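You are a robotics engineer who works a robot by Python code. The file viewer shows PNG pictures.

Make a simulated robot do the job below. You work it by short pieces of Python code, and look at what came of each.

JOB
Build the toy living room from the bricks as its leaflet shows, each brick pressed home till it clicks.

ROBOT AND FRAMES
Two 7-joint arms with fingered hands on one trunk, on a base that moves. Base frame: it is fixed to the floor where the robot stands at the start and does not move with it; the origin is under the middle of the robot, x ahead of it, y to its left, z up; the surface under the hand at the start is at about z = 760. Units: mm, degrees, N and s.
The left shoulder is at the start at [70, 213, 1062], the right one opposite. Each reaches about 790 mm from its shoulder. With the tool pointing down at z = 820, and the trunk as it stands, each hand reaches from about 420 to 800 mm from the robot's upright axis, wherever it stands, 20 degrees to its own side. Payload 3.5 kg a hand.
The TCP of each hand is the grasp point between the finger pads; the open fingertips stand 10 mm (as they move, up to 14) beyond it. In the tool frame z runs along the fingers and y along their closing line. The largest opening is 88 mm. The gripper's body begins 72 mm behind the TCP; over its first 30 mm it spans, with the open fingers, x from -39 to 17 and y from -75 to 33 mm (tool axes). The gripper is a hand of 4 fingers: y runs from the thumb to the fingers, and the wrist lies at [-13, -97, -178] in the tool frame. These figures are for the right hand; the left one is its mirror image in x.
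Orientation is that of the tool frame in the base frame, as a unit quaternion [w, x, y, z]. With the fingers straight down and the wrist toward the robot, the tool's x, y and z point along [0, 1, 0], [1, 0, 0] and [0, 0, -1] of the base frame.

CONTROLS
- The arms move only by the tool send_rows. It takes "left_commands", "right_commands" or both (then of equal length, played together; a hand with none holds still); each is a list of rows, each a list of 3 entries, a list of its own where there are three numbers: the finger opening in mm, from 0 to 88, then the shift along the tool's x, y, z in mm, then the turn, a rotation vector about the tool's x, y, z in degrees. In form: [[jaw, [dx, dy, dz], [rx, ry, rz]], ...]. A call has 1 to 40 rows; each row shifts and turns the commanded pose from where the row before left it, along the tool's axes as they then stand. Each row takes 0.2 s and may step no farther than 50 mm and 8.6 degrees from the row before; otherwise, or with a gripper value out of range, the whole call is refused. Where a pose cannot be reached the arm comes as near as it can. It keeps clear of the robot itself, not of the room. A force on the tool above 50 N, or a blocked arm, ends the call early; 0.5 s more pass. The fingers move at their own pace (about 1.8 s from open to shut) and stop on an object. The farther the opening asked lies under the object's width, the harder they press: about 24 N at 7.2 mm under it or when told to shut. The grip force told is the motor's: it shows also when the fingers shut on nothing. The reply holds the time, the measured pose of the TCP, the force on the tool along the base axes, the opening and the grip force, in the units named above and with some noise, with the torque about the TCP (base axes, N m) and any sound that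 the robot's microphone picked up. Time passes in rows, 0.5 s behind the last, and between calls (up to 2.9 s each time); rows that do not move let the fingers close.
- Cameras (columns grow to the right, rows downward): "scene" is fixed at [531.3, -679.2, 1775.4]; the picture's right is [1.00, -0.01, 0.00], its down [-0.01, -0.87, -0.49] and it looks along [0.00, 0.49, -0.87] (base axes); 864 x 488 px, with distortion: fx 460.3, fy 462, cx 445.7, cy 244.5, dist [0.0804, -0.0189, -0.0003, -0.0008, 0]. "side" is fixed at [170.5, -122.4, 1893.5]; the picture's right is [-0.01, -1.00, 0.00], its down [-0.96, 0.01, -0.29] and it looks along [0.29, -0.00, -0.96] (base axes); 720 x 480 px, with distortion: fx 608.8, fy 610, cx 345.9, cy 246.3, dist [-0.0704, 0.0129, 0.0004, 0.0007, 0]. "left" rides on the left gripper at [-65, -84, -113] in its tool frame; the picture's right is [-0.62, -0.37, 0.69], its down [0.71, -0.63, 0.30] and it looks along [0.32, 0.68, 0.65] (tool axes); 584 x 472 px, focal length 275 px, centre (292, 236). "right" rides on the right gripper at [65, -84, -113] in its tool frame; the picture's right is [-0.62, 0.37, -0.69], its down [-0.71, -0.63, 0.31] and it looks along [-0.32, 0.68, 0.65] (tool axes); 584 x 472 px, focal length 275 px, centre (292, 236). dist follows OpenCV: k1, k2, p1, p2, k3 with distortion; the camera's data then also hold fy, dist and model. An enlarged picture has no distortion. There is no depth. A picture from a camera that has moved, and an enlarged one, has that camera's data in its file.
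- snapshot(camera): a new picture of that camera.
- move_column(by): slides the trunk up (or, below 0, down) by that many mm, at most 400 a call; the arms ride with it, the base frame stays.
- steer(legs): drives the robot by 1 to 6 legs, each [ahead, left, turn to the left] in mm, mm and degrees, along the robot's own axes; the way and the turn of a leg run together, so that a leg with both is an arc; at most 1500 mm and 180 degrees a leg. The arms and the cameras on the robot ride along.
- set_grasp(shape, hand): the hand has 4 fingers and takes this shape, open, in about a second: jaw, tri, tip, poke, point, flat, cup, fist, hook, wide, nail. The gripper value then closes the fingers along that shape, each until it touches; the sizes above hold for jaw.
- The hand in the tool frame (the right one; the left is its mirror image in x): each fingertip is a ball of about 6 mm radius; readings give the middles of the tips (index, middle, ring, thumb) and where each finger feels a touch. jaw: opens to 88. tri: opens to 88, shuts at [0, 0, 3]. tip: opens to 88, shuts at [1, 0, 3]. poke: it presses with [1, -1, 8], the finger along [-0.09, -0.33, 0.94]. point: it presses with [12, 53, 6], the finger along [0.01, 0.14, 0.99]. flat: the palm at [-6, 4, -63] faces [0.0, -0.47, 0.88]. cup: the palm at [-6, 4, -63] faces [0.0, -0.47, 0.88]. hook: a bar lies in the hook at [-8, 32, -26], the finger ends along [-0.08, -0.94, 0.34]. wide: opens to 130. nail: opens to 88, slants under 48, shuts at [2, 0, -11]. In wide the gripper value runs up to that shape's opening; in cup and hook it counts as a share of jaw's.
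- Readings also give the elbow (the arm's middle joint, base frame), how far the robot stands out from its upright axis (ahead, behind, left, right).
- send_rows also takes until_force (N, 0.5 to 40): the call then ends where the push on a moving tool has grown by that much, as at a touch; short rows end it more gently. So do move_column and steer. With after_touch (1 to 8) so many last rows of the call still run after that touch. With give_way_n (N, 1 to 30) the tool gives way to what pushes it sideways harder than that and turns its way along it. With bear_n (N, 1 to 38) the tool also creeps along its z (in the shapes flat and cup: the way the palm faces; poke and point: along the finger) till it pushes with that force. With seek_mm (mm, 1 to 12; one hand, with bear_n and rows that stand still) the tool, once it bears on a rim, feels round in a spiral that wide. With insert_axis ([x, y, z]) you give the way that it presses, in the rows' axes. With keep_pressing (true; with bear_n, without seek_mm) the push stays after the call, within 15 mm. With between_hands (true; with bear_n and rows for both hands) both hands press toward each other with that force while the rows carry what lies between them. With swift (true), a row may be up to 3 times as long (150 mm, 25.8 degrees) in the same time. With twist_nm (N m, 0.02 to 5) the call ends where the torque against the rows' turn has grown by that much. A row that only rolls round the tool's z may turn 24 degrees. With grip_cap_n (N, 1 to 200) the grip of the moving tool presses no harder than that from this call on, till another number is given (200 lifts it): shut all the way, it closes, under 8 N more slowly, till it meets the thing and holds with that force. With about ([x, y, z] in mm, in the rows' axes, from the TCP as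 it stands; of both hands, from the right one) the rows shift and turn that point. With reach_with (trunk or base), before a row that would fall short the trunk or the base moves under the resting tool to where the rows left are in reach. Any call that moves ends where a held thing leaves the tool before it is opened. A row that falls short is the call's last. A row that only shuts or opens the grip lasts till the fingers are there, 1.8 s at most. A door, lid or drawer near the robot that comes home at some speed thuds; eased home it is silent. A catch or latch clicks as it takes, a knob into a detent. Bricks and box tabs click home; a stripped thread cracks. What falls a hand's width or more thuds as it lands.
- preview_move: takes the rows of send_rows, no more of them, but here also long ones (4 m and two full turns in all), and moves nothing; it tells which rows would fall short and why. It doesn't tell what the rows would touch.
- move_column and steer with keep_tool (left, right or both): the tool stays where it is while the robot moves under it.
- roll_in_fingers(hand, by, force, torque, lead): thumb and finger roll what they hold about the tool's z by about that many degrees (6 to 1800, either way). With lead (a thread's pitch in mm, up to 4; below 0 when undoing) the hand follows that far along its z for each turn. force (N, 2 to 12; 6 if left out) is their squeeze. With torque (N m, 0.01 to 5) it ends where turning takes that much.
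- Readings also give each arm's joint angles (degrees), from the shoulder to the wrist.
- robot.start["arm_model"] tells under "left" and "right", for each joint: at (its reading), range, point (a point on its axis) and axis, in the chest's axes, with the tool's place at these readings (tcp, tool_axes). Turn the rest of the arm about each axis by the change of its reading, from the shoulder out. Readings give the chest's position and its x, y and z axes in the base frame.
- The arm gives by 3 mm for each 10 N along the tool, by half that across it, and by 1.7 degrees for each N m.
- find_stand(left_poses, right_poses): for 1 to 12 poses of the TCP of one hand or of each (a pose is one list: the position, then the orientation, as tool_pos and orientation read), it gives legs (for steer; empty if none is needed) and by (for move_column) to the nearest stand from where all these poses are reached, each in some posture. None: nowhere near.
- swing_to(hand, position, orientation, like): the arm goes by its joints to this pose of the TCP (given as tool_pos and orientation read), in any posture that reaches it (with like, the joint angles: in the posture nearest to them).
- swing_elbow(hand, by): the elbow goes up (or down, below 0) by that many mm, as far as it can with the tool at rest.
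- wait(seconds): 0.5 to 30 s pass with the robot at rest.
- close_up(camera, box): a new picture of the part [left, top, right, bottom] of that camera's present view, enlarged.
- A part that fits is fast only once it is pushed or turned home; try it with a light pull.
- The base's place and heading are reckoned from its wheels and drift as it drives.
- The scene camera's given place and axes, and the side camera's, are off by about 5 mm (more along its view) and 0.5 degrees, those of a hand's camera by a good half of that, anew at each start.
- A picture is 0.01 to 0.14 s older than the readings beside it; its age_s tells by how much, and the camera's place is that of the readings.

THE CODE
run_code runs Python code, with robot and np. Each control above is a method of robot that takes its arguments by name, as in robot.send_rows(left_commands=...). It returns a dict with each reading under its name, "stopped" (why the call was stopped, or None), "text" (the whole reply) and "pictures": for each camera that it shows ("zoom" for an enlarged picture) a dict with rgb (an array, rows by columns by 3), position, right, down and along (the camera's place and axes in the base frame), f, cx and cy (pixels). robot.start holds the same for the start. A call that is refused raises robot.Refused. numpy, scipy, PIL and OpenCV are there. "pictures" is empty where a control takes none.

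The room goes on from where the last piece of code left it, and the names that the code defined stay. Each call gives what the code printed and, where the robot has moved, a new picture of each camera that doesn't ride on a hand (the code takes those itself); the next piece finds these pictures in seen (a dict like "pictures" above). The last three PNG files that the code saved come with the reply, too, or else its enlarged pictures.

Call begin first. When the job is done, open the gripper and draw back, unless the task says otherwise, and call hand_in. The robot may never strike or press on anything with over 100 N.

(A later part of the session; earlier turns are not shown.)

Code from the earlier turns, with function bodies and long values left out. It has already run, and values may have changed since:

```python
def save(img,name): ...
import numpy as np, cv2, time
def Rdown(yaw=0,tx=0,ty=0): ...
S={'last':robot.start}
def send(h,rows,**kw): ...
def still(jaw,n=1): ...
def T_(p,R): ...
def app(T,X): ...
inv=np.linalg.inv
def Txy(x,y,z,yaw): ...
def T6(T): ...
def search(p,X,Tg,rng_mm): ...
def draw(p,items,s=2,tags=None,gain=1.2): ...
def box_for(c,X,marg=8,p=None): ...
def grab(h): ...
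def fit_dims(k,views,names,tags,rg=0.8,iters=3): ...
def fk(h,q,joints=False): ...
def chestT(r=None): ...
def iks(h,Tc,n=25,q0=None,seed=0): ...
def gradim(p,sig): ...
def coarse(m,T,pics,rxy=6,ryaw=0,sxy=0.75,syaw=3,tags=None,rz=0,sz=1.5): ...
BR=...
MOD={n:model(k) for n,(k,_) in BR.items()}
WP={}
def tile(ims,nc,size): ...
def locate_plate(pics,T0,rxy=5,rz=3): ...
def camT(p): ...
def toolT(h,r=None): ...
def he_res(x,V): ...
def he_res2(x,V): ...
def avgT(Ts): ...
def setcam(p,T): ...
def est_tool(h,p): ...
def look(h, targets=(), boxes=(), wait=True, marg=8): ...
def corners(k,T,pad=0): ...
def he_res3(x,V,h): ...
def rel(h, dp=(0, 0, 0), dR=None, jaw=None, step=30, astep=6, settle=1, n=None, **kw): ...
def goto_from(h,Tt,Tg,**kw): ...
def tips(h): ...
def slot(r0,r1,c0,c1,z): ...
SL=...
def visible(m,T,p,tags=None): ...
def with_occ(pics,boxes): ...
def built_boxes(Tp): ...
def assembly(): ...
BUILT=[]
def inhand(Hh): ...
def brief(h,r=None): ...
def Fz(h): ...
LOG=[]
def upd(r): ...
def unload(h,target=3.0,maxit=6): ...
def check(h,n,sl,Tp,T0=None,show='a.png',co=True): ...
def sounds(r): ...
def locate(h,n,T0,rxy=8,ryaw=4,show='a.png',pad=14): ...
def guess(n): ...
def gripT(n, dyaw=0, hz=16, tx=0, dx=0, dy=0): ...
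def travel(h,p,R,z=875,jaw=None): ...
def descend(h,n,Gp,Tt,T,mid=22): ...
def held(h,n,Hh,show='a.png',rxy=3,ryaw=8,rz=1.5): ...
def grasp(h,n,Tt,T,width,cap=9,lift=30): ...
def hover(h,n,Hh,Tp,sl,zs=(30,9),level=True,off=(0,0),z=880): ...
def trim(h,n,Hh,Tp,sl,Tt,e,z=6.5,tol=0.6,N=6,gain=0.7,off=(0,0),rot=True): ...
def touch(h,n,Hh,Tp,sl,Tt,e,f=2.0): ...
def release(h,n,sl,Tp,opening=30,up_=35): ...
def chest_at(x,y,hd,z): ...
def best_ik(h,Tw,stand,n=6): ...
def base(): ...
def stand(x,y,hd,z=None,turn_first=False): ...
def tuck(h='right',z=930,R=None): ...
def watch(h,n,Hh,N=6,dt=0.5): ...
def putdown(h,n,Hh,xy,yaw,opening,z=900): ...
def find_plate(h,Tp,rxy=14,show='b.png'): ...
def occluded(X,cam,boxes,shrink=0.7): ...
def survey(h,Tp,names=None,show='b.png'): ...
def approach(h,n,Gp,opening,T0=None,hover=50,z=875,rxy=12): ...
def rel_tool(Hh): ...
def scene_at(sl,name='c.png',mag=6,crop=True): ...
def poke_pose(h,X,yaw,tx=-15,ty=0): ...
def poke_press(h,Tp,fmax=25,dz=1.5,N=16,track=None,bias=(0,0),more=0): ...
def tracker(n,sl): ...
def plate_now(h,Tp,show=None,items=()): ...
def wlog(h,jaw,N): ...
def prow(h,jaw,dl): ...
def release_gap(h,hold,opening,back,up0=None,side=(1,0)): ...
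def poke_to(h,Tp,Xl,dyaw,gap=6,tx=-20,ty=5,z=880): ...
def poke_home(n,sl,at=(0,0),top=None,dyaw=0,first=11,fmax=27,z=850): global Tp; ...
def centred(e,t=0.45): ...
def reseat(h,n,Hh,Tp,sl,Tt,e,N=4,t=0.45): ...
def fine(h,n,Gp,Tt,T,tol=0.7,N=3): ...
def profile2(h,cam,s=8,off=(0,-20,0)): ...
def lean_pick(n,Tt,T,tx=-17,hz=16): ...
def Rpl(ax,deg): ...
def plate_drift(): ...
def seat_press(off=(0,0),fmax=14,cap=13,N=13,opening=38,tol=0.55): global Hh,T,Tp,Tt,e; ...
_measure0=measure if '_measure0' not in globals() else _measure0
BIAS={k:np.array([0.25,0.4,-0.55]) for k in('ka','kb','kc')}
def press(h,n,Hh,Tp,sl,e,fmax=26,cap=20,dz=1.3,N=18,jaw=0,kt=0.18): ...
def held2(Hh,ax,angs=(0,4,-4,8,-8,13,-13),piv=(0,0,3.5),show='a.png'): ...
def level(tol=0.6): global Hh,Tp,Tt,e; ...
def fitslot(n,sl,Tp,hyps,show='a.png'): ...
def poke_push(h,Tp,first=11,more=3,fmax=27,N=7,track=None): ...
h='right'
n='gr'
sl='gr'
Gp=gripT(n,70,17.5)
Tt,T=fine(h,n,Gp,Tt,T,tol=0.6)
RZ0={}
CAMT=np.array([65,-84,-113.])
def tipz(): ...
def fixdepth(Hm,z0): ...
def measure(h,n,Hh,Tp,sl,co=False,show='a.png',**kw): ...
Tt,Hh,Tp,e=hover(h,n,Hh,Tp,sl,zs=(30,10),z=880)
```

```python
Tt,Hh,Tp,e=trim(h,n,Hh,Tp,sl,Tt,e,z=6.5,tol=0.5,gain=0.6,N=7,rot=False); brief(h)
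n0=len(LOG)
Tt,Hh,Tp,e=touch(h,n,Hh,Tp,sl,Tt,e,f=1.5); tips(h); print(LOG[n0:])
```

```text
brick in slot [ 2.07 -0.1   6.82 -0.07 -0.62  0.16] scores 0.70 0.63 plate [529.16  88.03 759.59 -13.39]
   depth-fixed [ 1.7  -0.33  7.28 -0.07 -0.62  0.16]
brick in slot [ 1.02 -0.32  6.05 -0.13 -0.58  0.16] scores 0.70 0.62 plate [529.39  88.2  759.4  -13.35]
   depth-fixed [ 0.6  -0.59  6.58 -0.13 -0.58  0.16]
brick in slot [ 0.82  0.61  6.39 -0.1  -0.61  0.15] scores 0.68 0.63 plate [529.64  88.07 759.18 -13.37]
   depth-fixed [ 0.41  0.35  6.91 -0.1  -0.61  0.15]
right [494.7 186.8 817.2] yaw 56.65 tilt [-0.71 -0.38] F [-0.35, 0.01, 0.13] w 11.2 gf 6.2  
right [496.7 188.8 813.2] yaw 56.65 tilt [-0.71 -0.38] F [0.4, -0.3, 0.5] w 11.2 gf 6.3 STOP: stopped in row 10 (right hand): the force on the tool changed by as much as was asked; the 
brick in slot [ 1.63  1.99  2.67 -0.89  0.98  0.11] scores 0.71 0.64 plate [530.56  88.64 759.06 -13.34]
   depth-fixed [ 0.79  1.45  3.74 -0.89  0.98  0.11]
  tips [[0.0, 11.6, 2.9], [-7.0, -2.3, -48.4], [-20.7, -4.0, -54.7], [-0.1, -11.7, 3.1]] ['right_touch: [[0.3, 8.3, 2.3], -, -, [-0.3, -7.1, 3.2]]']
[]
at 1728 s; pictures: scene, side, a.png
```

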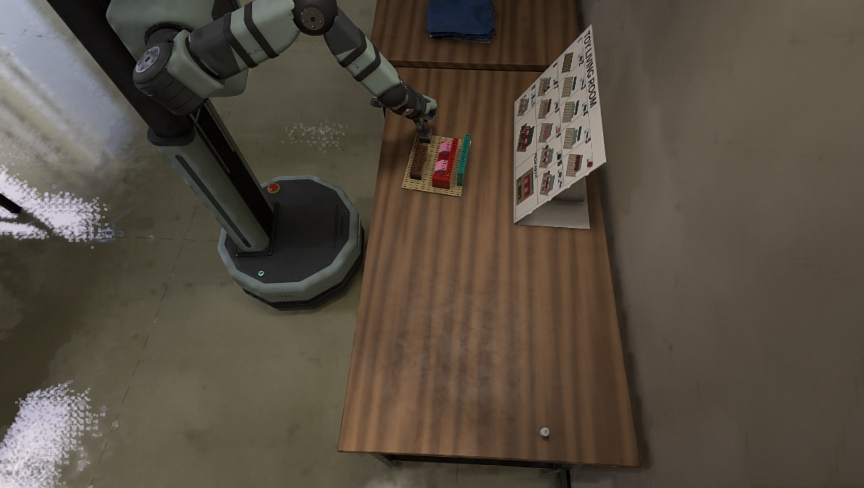

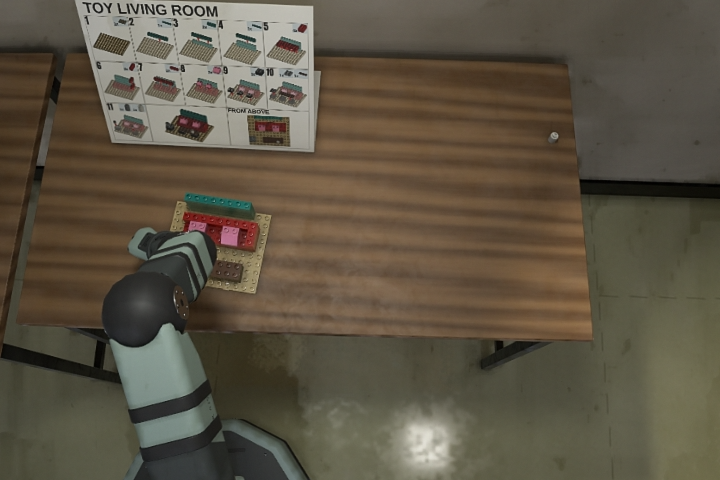

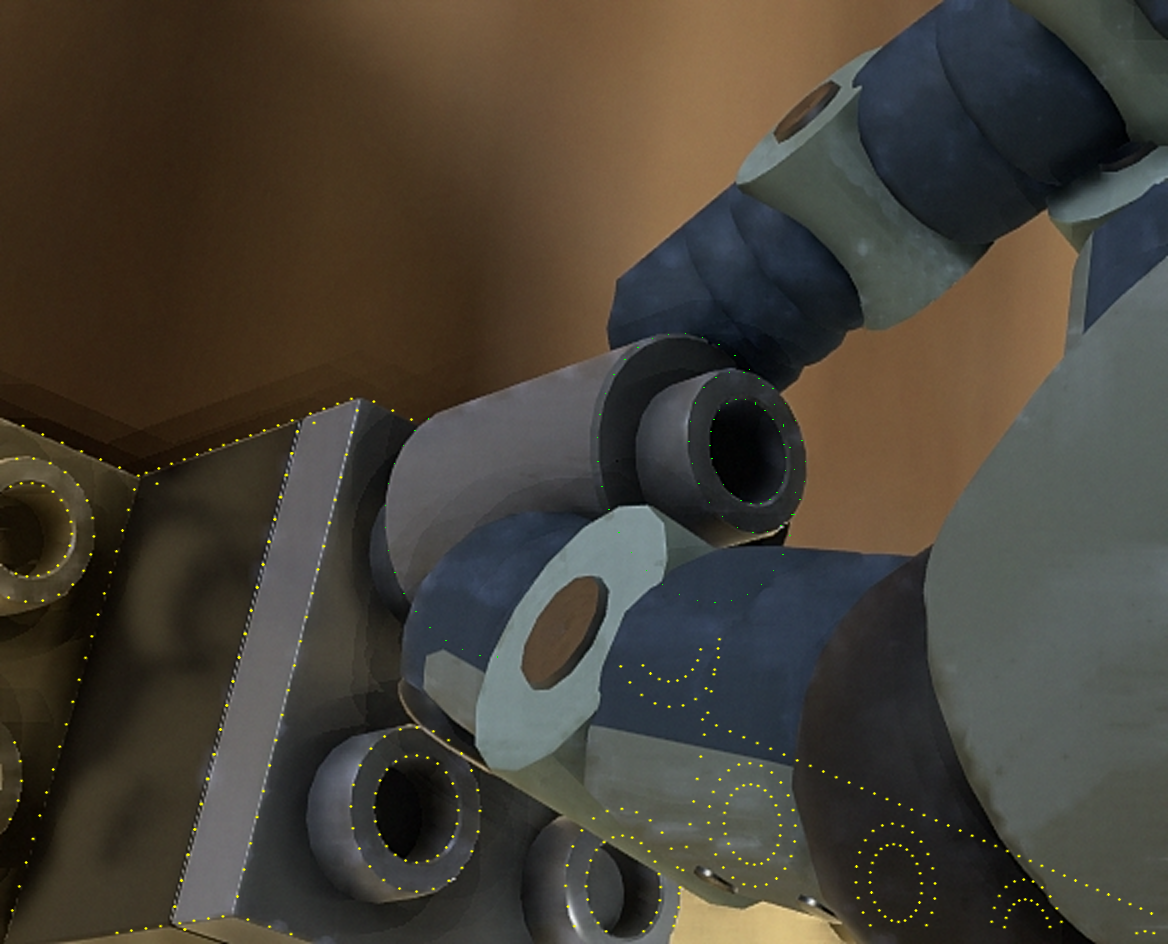

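```python
def reseat_r(h,n,Hh,Tp,sl,Tt,e,N=4,t=0.45,f=1.5,g=0.85):
    n0=len(LOG)
    for i in range(N):
        if centred(e,t) or len(LOG)>n0: break
        rel(h,[0,0,1.3],settle=0)
        rel(h,Tp[:3,:3]@np.array([-e[0]*g,-e[1]*g,0]),settle=1)
        rel(h,[0,0,-4],step=0.4,until_force=f,settle=0); brief(h)
        Tt,T,Tp,e=measure(h,n,Hh,Tp,sl,co=True); Hh=inv(Tt)@T
    return Tt,Hh,Tp,e
Tt,Hh,Tp,e=reseat_r(h,n,Hh,Tp,sl,Tt,e,N=3); tips(h); print(centred(e),LOG[n0:])
```

```text
right [493.5 187.6 812.1] yaw 56.65 tilt [-0.71 -0.38] F [-0.2, 0.1, 0.5] w 11.2 gf 5.7 STOP: stopped in row 8 (right hand): the force on the tool changed by as much as was asked; the  
brick in slot [ 0.63  0.45  2.51 -0.53 -2.37  0.15] scores 0.69 0.63 plate [529.75  88.6  758.95 -13.33]
   depth-fixed [ 0.28  0.23  2.94 -0.53 -2.37  0.15]
  tips [[0.0, 11.6, 2.9], [-7.0, -2.3, -48.4], [-20.7, -4.0, -54.7], [-0.1, -11.7, 3.1]] ['right_touch: [[-0.1, 8.2, 3.6], -, -, [1.2, -7.2, 2.5]]']
True []
at 1731 s; pictures: scene, side, a.png
```

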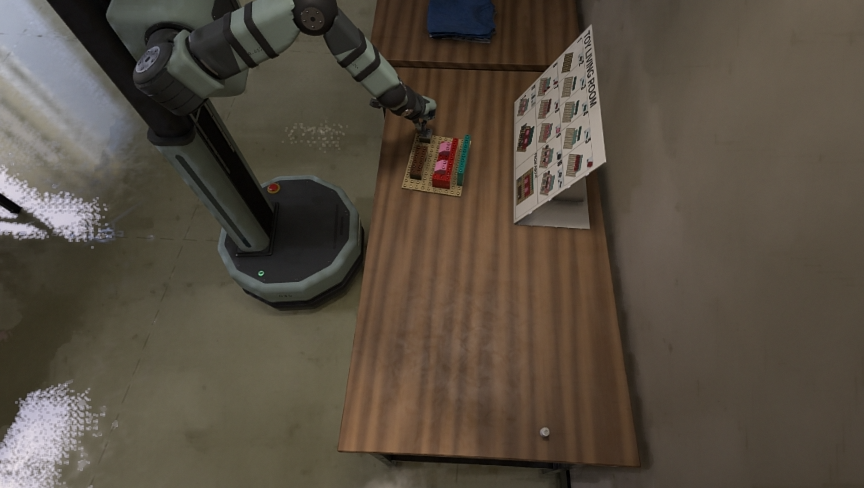

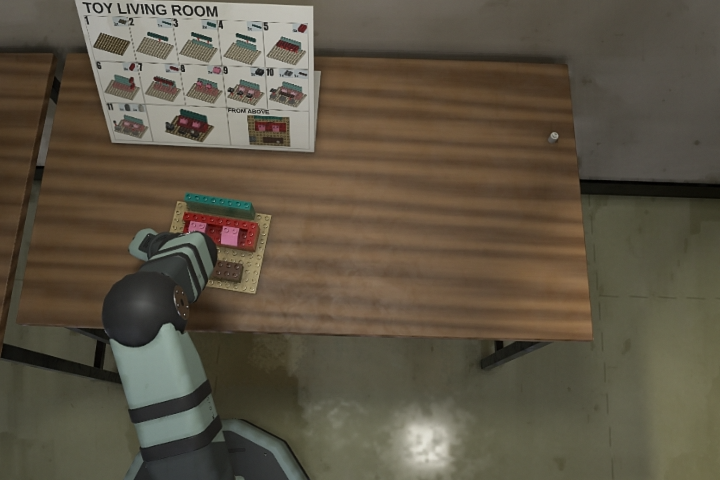

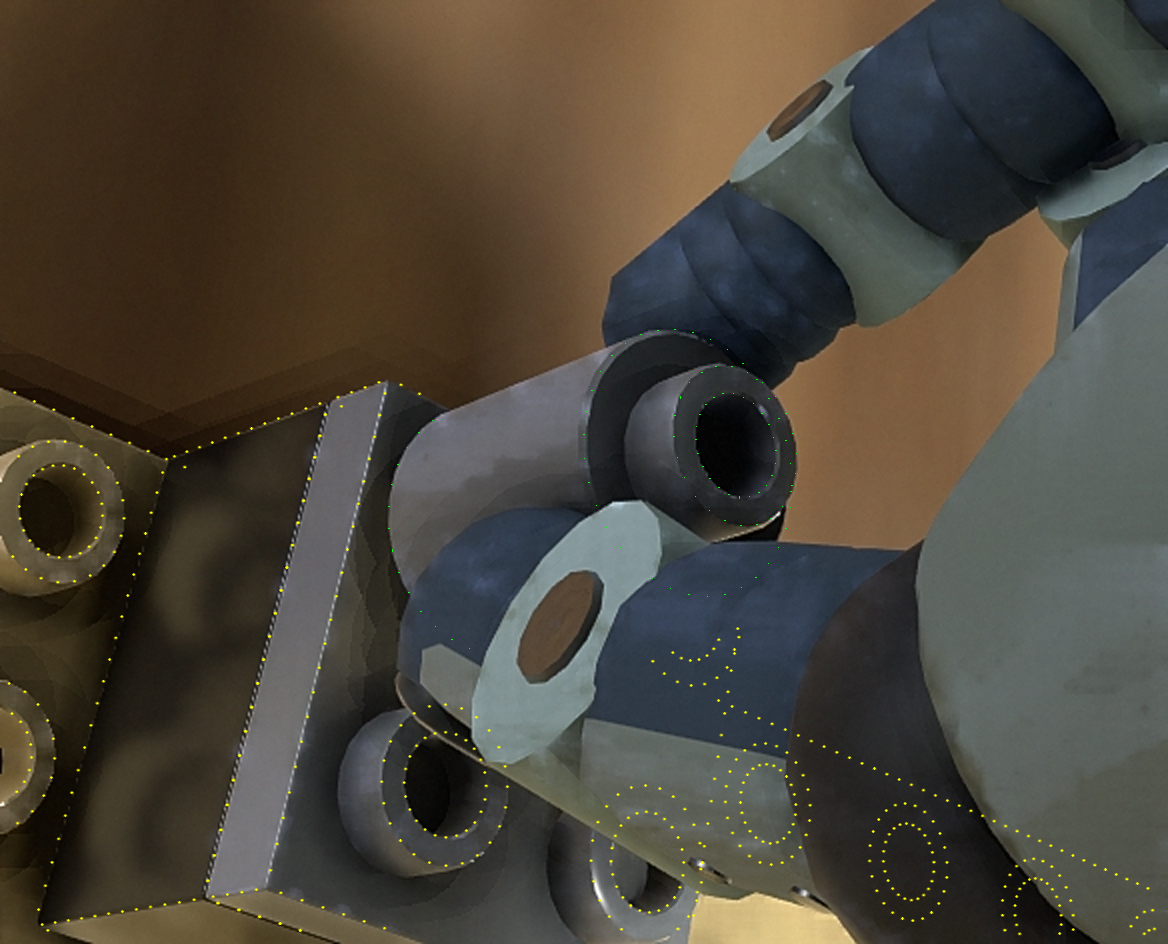

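```python
Tt,Hh,Tp,e,ok=press(h,n,Hh,Tp,sl,e,fmax=9,cap=9,dz=1.0,N=9,kt=0.15); tips(h); print(ok,LOG[n0:])
print('tips in plate',app(inv(Tp)@Tt,np.array(S['last'][h+'_fingertips'])[[0,3]]))
```

```text
right [494.1 186.5 811.3] yaw 56.65 tilt [-0.71 -0.38] F [-0.03, 0.25, 0.76] w 13.2 gf 8.9  
brick in slot [ 0.79  0.53  2.16  1.4  -0.14 -0.01] scores 0.70 0.63 plate [529.48  88.19 759.6  -13.13]
   depth-fixed [ 0.35  0.26  2.71  1.4  -0.14 -0.01]
right [495.1 187.8 810.7] yaw 56.65 tilt [-0.86 -0.46] F [-0.67, 0.34, 3.45] w 13.2 gf 8.8  
brick in slot [ 0.72  0.51  2.08  0.91 -1.41 -0.01] scores 0.71 0.63 plate [530.18  88.63 758.68 -13.15]
   depth-fixed [ 0.62  0.45  2.21  0.91 -1.41 -0.01]
right [495.1 187.9 810.6] yaw 56.65 tilt [-0.5  -0.09] F [-0.09, -0.26, 3.84] w 13.2 gf 8.8  
brick in slot [ 0.73  0.49  1.9   0.17 -1.69 -0.03] scores 0.70 0.63 plate [530.51  88.43 758.92 -13.14]
   depth-fixed [ 0.61  0.42  2.05  0.17 -1.69 -0.03]
right [494.2 187.  809.3] yaw 56.65 tilt [-0.5  -0.09] F [-0.25, -0.07, 3.77] w 12.8 gf 9.1  
brick in slot [ 0.61  0.42  1.15 -0.05 -1.94 -0.03] scores 0.69 0.62 plate [529.92  88.53 759.04 -13.18]
   depth-fixed [ 0.71  0.48  1.03 -0.05 -1.94 -0.03]
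right [495.5 187.1 808.8] yaw 56.65 tilt [-0.5  -0.09] F [-1.48, -0.93, 4.1] w 12.7 gf 9.7  
brick in slot [ 2.81  2.22 -2.71  1.72  0.47 -0.03] scores 0.73 0.62 plate [529.68  88.2  759.21 -13.18]
   depth-fixed [ 1.44  1.34 -0.96  1.72  0.47 -0.03]
  ** t=1739.7 ['heard: click']
right [495.5 187.2 808.7] yaw 56.65 tilt [-0.5  -0.09] F [-1.77, -0.65, 4.11] w 12.7 gf 9.1  ['heard: click']
brick in slot [ 3.19  2.46 -3.08  1.83 -0.09 -0.04] scores 0.72 0.62 plate [529.73  88.23 759.17 -13.18]
   depth-fixed [ 1.57  1.43 -1.01  1.83 -0.09 -0.04]
  tips [[1.2, 10.5, 3.4], [-7.0, -2.3, -48.4], [-21.2, -3.0, -55.6], [0.8, -12.0, 2.3]] ['right_touch: [[0.7, 7.9, 3.0], -, -, [-0.3, -8.1, 2.8]]']
True [(1739.7, ['heard: click'])]
tips in plate [[-53.92  98.19  45.68]
 [-61.28  76.91  46.53]]
at 1740 s; pictures: scene, side, a.png
```

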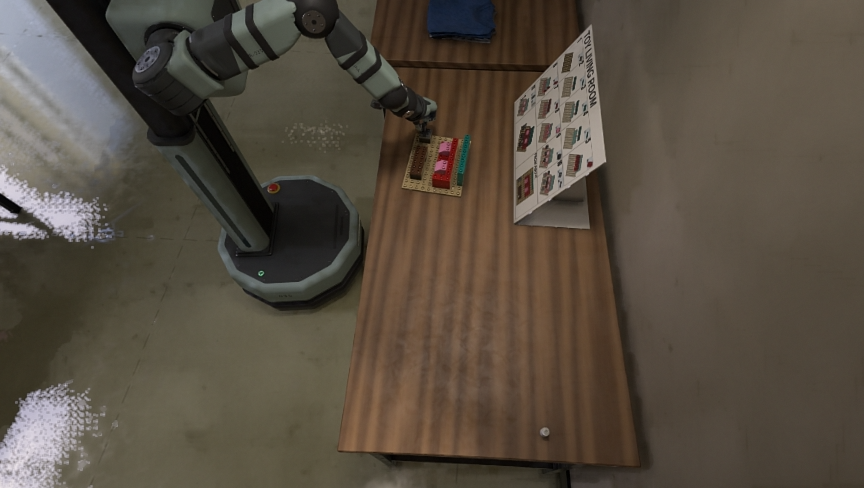

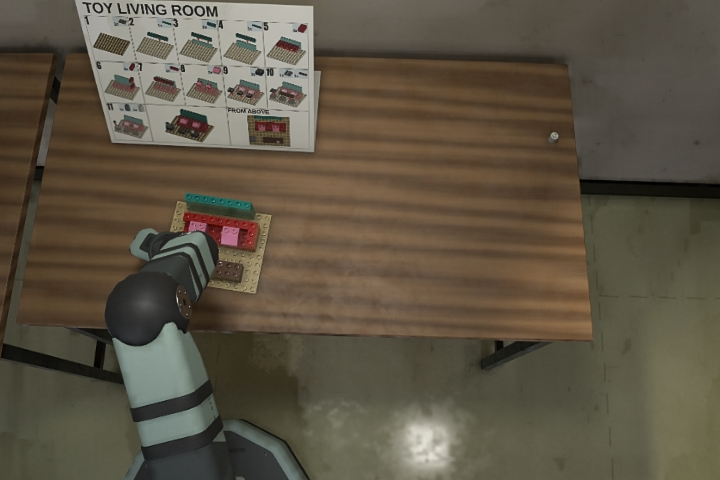

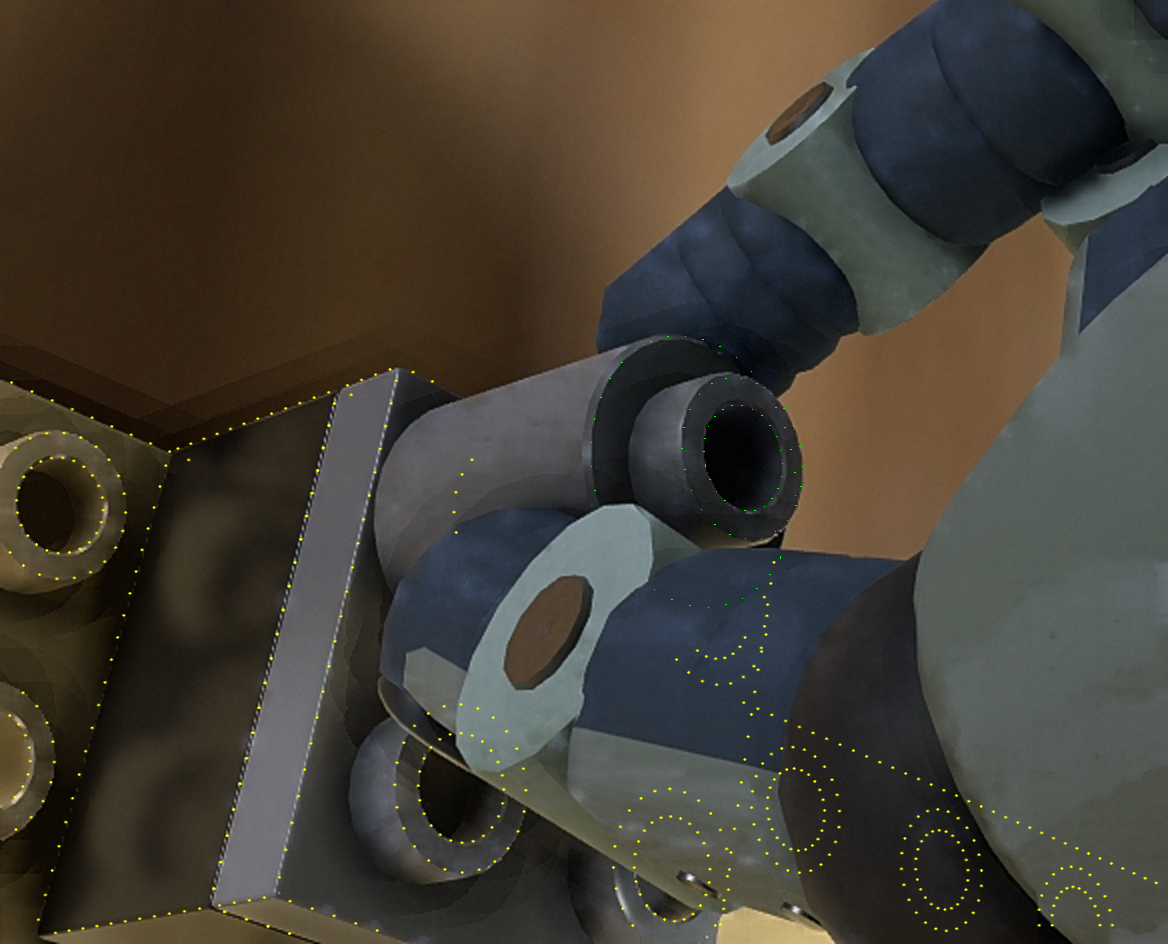

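```python
n0=len(LOG)
send(h,[prow(h,34,[-0.25,-0.1,0.5])]+still(34,3)); brief(h); tips(h)
send(h,[prow(h,34,[0,0,2.5])]*3+[prow(h,34,[0,0,4])]*2+[prow(h,34,[0,0,8])]*4); brief(h); tips(h)
RZ0.pop('gr',None)
Tt,T,Tp,e=check(h,n,sl,Tp); BUILT.append((n,sl)); print(LOG[n0:])
scene_at(sl)
```

```text
right [494.3 187.7 806.9] yaw 56.65 tilt [-0.5  -0.09] F [-0.03, 0.16, -0.1] w 33.4 gf 0.1  
  tips [[0.2, 23.2, 3.0], [-6.6, -3.0, -39.0], [-21.1, -6.0, -47.2], [-0.2, -24.3, 3.3]] []
right [495.3 186.  853.8] yaw 56.65 tilt [-0.47  0.02] F [0.1, -0.5, 0.1] w 33.4 gf 0.0  
  tips [[0.2, 23.2, 3.0], [-6.6, -3.0, -39.0], [-21.1, -6.0, -47.2], [-0.2, -24.3, 3.3]] []
brick in slot [ 2.68  1.25 -4.11 -0.98  0.42  0.03] scores 0.87 0.61 plate [530.31  88.27 759.38 -13.21]
[]
at 1746 s; pictures: scene, side, a.png, c.png
```

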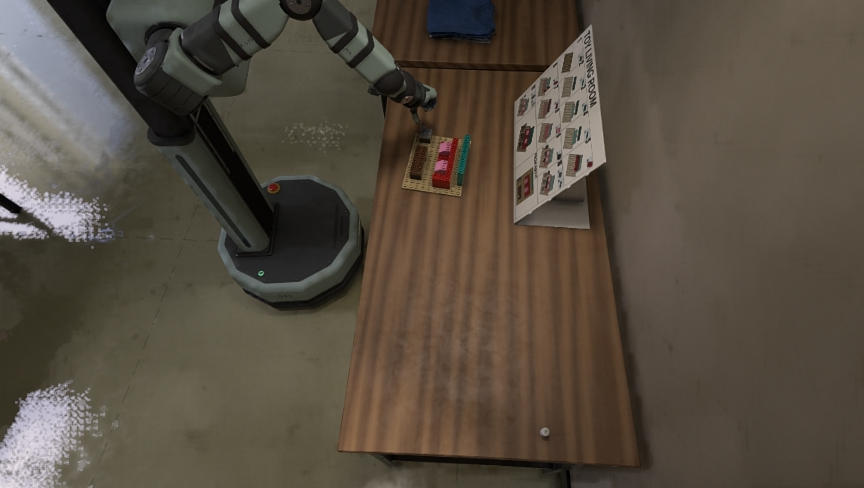

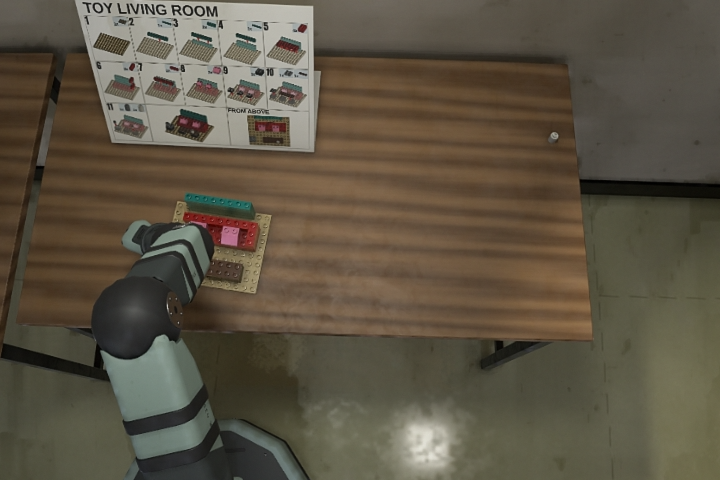

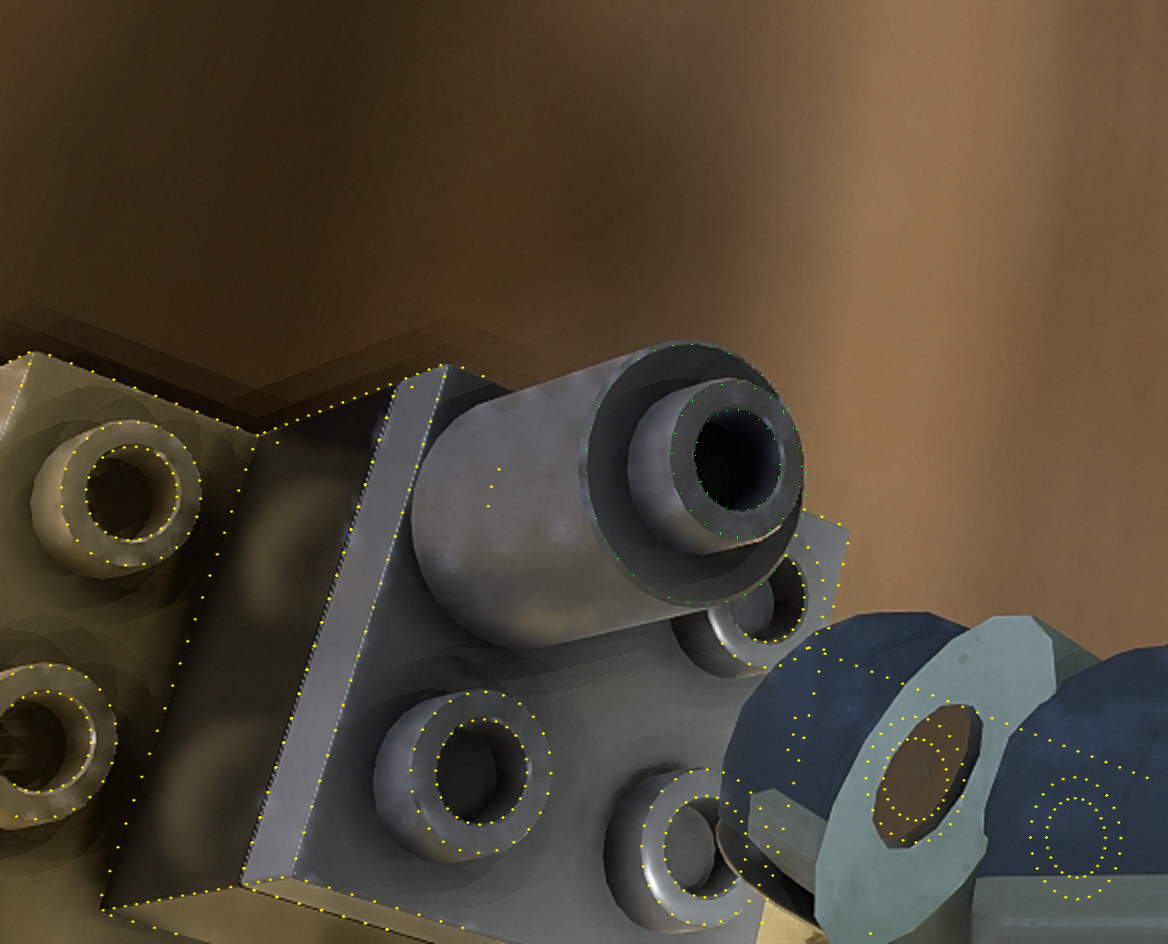

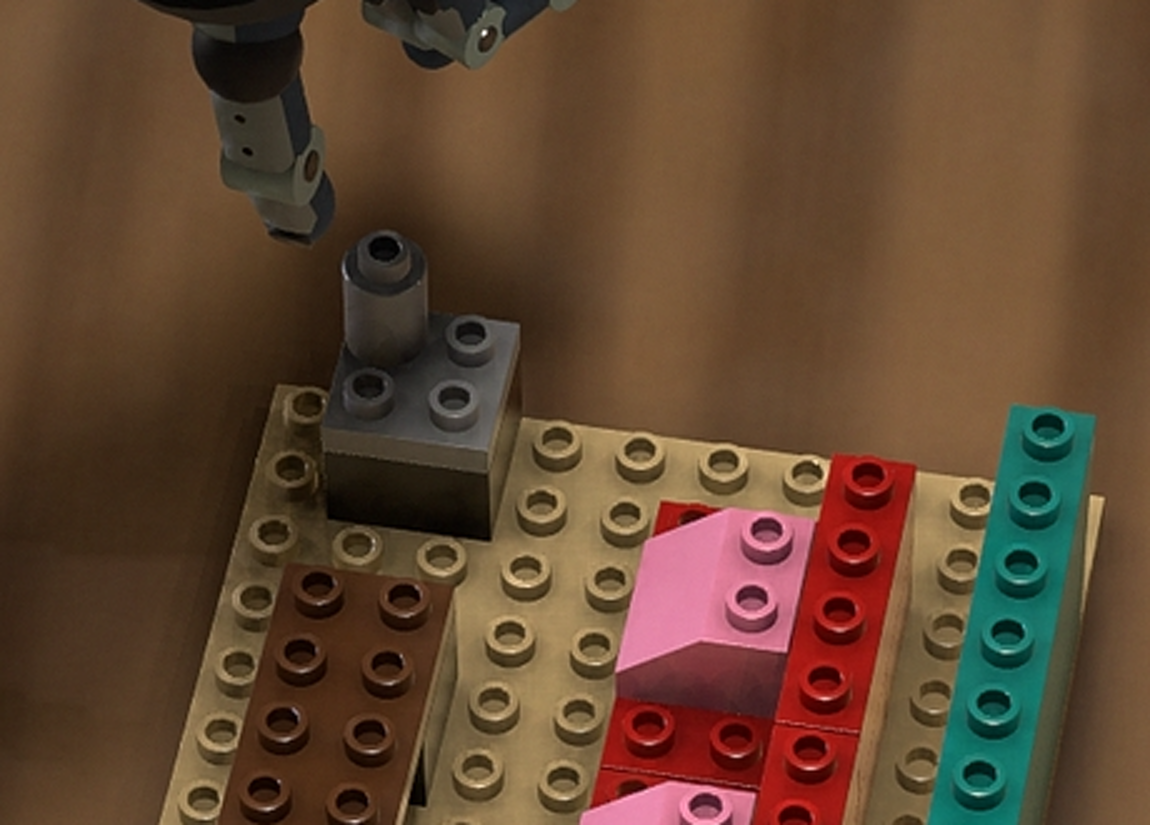

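```python
zb=S['zb']; with_occ([zb],[]); save(draw(zb,[(MOD['gr'],Tp@SL['gr'])],2,gain=1.5),'a.png')
for st in [(10,-250,0,1080),(10,-300,0,1080),(10,-330,0,1100),(0,-360,0,1100)]:
  print(st)
  for yaw in (-30,-15,0,15):
    o=best_ik(h,T_([723,-593,777],Rdown(yaw)),st)
    print(yaw, None if o is None else (np.round(o[0],1),np.round(o[1])))
rel(h,[0,0,45]); tuck(z=920); brief(h)
```

```text
(10, -250, 0, 1080)
-30 (np.float64(27.0), array([ 95.,   4., -18.,  37.,   0., -25.,  30.]))
-15 (np.float64(31.5), array([ 96.,   8., -15.,  38.,  -9., -21.,  16.]))
0 (np.float64(30.1), array([ 92.,  20.,  25.,  32.,  11., -25., -35.]))
15 None
(10, -300, 0, 1080)
-30 (np.float64(29.0), array([ 93.,   7.,  25.,  31.,  36., -17.,  -9.]))
-15 (np.float64(36.3), array([ 95.,  15.,  35.,  38.,  30., -12., -28.]))
0 (np.float64(25.5), array([ 93.,   3., -38.,  34., -33., -12.,  30.]))
15 (np.float64(25.1), array([ 91.,  14.,  -3.,  27., -22., -28., -12.]))
(10, -330, 0, 1100)
-30 (np.float64(21.9), array([ 93.,  -1.,   0.,  36.,  20., -23.,  18.]))
-15 (np.float64(27.4), array([ 86.,  14.,  60.,  29.,  41.,  -1., -47.]))
0 (np.float64(36.5), array([ 92.,  16.,  34.,  39.,  20., -15., -38.]))
15 (np.float64(21.3), array([ 87.,   9., -14.,  23., -28., -24.,   2.]))
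(0, -360, 0, 1100)
-30 (np.float64(14.2), array([ 88.,  -9., -31.,  29.,  -6., -31.,  52.]))
-15 (np.float64(22.5), array([ 87.,   4.,  35.,  24.,  33., -15., -26.]))
0 (np.float64(20.7), array([ 87.,  -2., -43.,  25., -31., -14.,  41.]))
15 (np.float64(24.3), array([ 88.,  10.,  19.,  26.,   1., -29., -32.]))
right [453.6  53.4 920.8] yaw -0.16 tilt [-0.57  0.41] F [-0.6, 0.0, -0.3] w 33.4 gf 0.0
at 1750 s; pictures: scene, side, a.png
```

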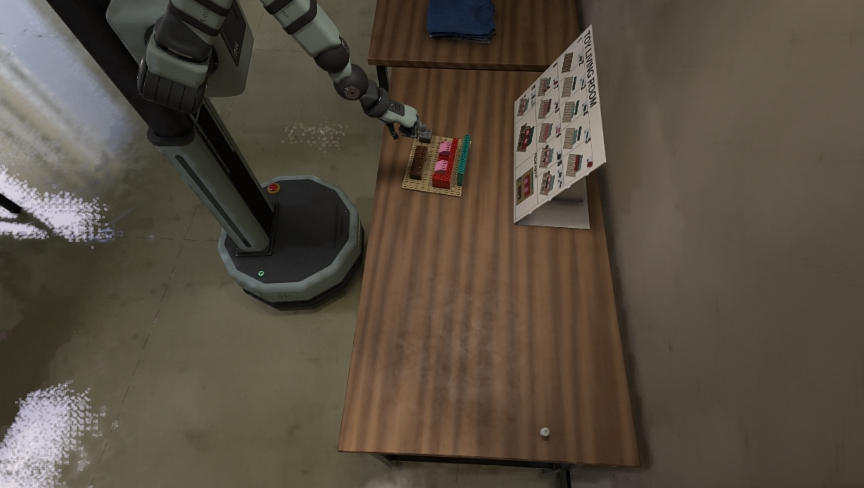

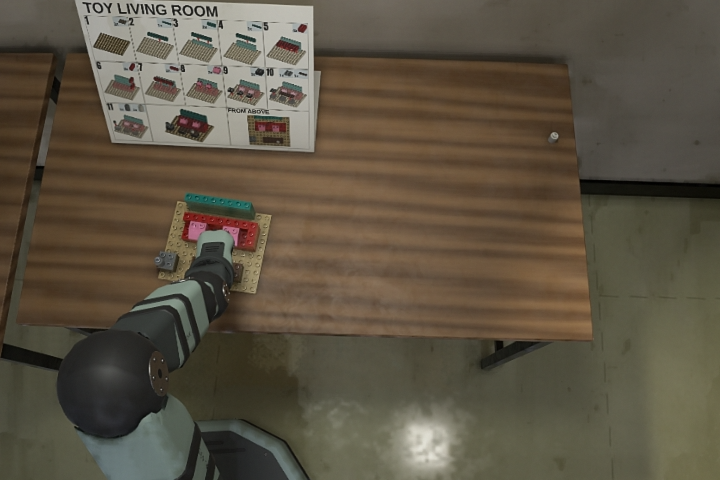

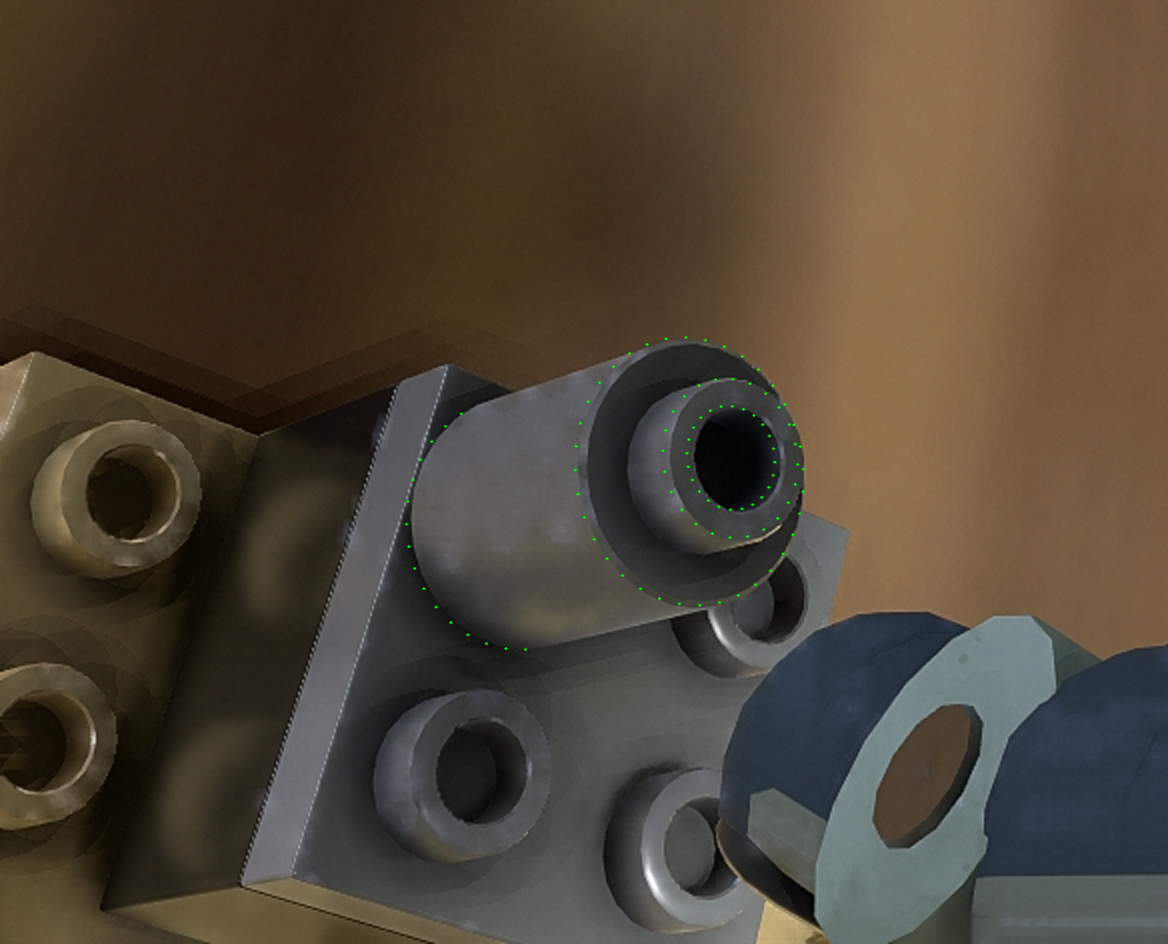

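```python
stand(22,-290,0,1080); brief(h)
n='wr'; sl='wr'
WP['wr']=Txy(739.7,-557.88,760,-80)
Gp=gripT(n,70,17.5); T0=guess(n); T0[:2,3]=[724,-594]; print(T6(T0))
Tt,T=approach(h,n,Gp,34,T0=T0,rxy=18,z=860,hover=55); print(T6(T)); brief(h)
```

```text
base [  19.6 -282.8   -0.4] None
chest [18.9, -282.7, 1081.7] None
right [ 505.6 -454.7  866.5] yaw -0.57 tilt [-0.4   0.08] F [-0.4, 0.1, -0.1] w 33.4 gf 0.1  
[ 724.  -594.   759.3    0.     0.   -80. ]
wr at [ 705.52 -602.76  759.3     0.      0.    -80.  ] scores 0.48 0.86
offset from survey [-34.18 -44.88] joints [109.7, 6.7, -8.5, 54.2, -4.5, -18.5, 5.4]
[ 705.52 -602.76  759.3     0.      0.    -80.  ]
right [ 724.5 -592.9  829.6] yaw -10.23 tilt [ 0.47 -0.2 ] F [0.04, -0.21, 0.03] w 33.4 gf 0.1
at 1758 s; pictures: scene, side, a.png
```

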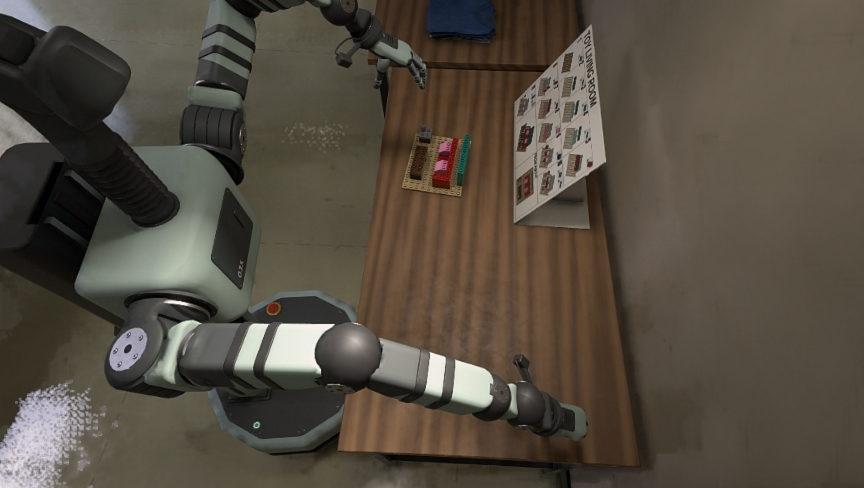

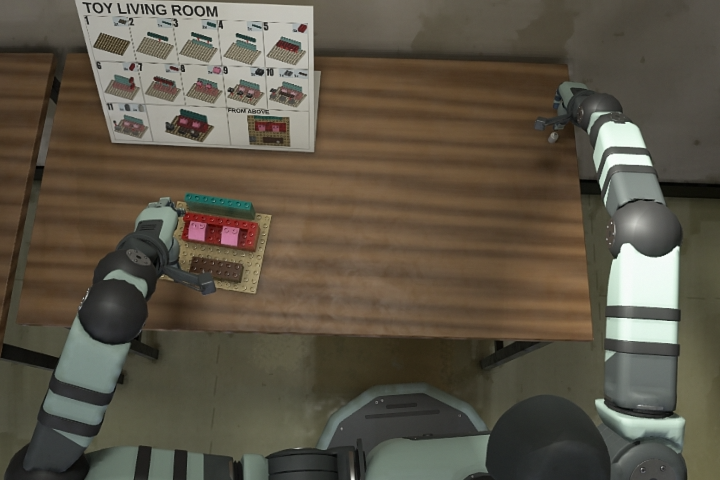

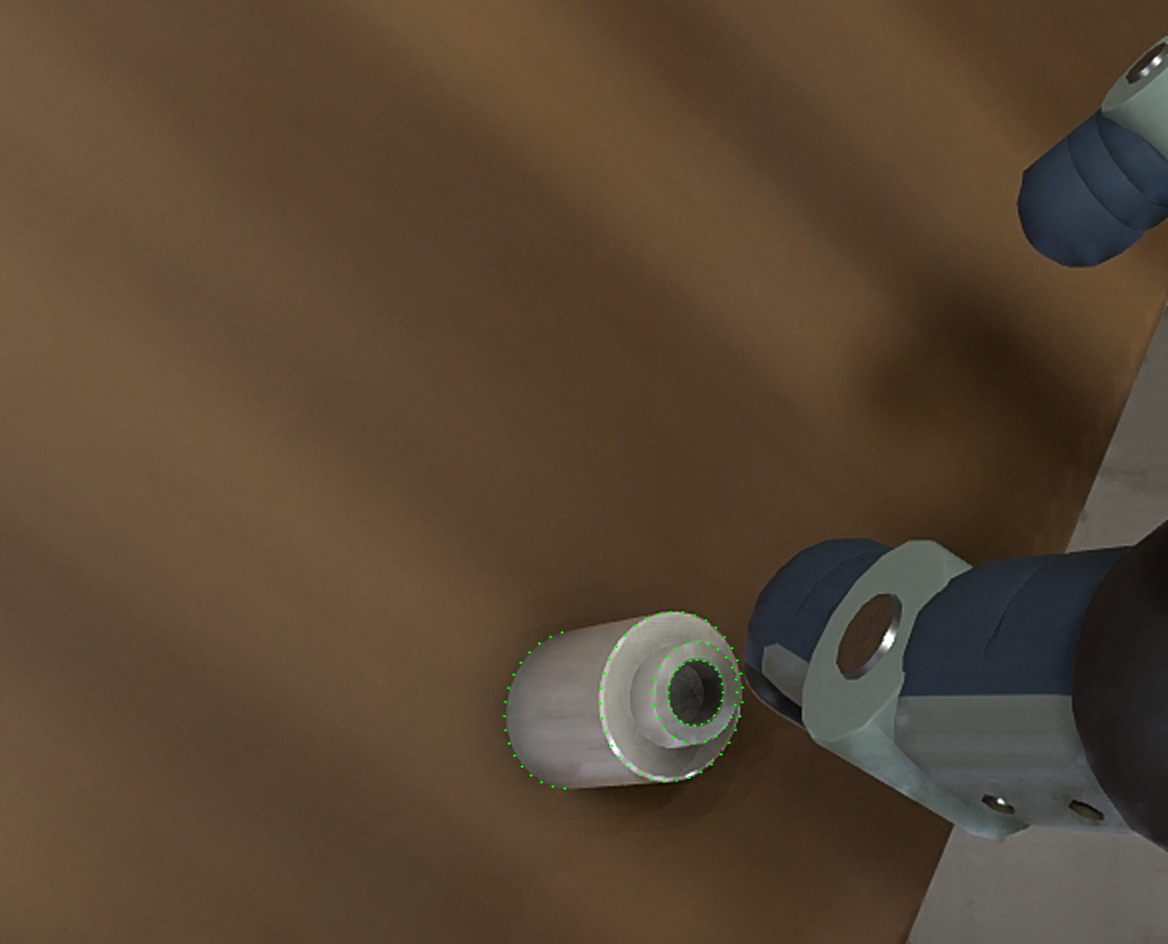

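```python
print({k:v for k,v in S['last'].items() if k.startswith('left') and ('pos' in k or 'force' in k or 'elbow' in k)}, S['last']['chest position'])
lz=[v for k,v in S['last'].items() if k.startswith('left') and 'pos' in k][0][2]
if lz>880:
    Tt,T=descend(h,n,Gp,Tt,T); Tt,T=fine(h,n,Gp,Tt,T,tol=0.6); brief(h); tips(h)
    print('brick in tool',app(inv(Tt),T[:3,3]))
```

```text
{'left_tool_pos': [445.0, 93.3, 1042.3], 'left_contact_force': [-0.3, 0.0, -0.4], 'left_mean force': [-0.03, 0.14, -0.5], 'left_grasp_force': 0.0, 'left_elbow': [133.3, 207.7, 1173.4]} [20.2, -280.9, 1080.9]
wr at [ 705.63 -603.25  759.3     0.      0.    -80.  ] scores 0.43 0.89
right [ 704.9 -602.2  775.8] yaw -10.39 tilt [0.19 0.31] F [0.7, -0.3, 0.3] w 33.4 gf 0.1  
wr at [ 704.89 -602.5   759.3     0.      0.    -80.  ] scores 0.44 0.84
grip error (brick frame) [ 0.1  0.1 -1.1]
right [ 704.9 -602.3  775.9] yaw -10.39 tilt [0.19 0.31] F [-0.18, 0.07, 0.11] w 33.4 gf 0.0  
  tips [[0.2, 23.2, 3.0], [-6.6, -3.0, -39.0], [-21.1, -6.0, -47.2], [-0.2, -24.3, 3.3]] []
brick in tool [-0.03 -0.09 16.4 ]
at 1762 s; pictures: scene, side, a.png
```

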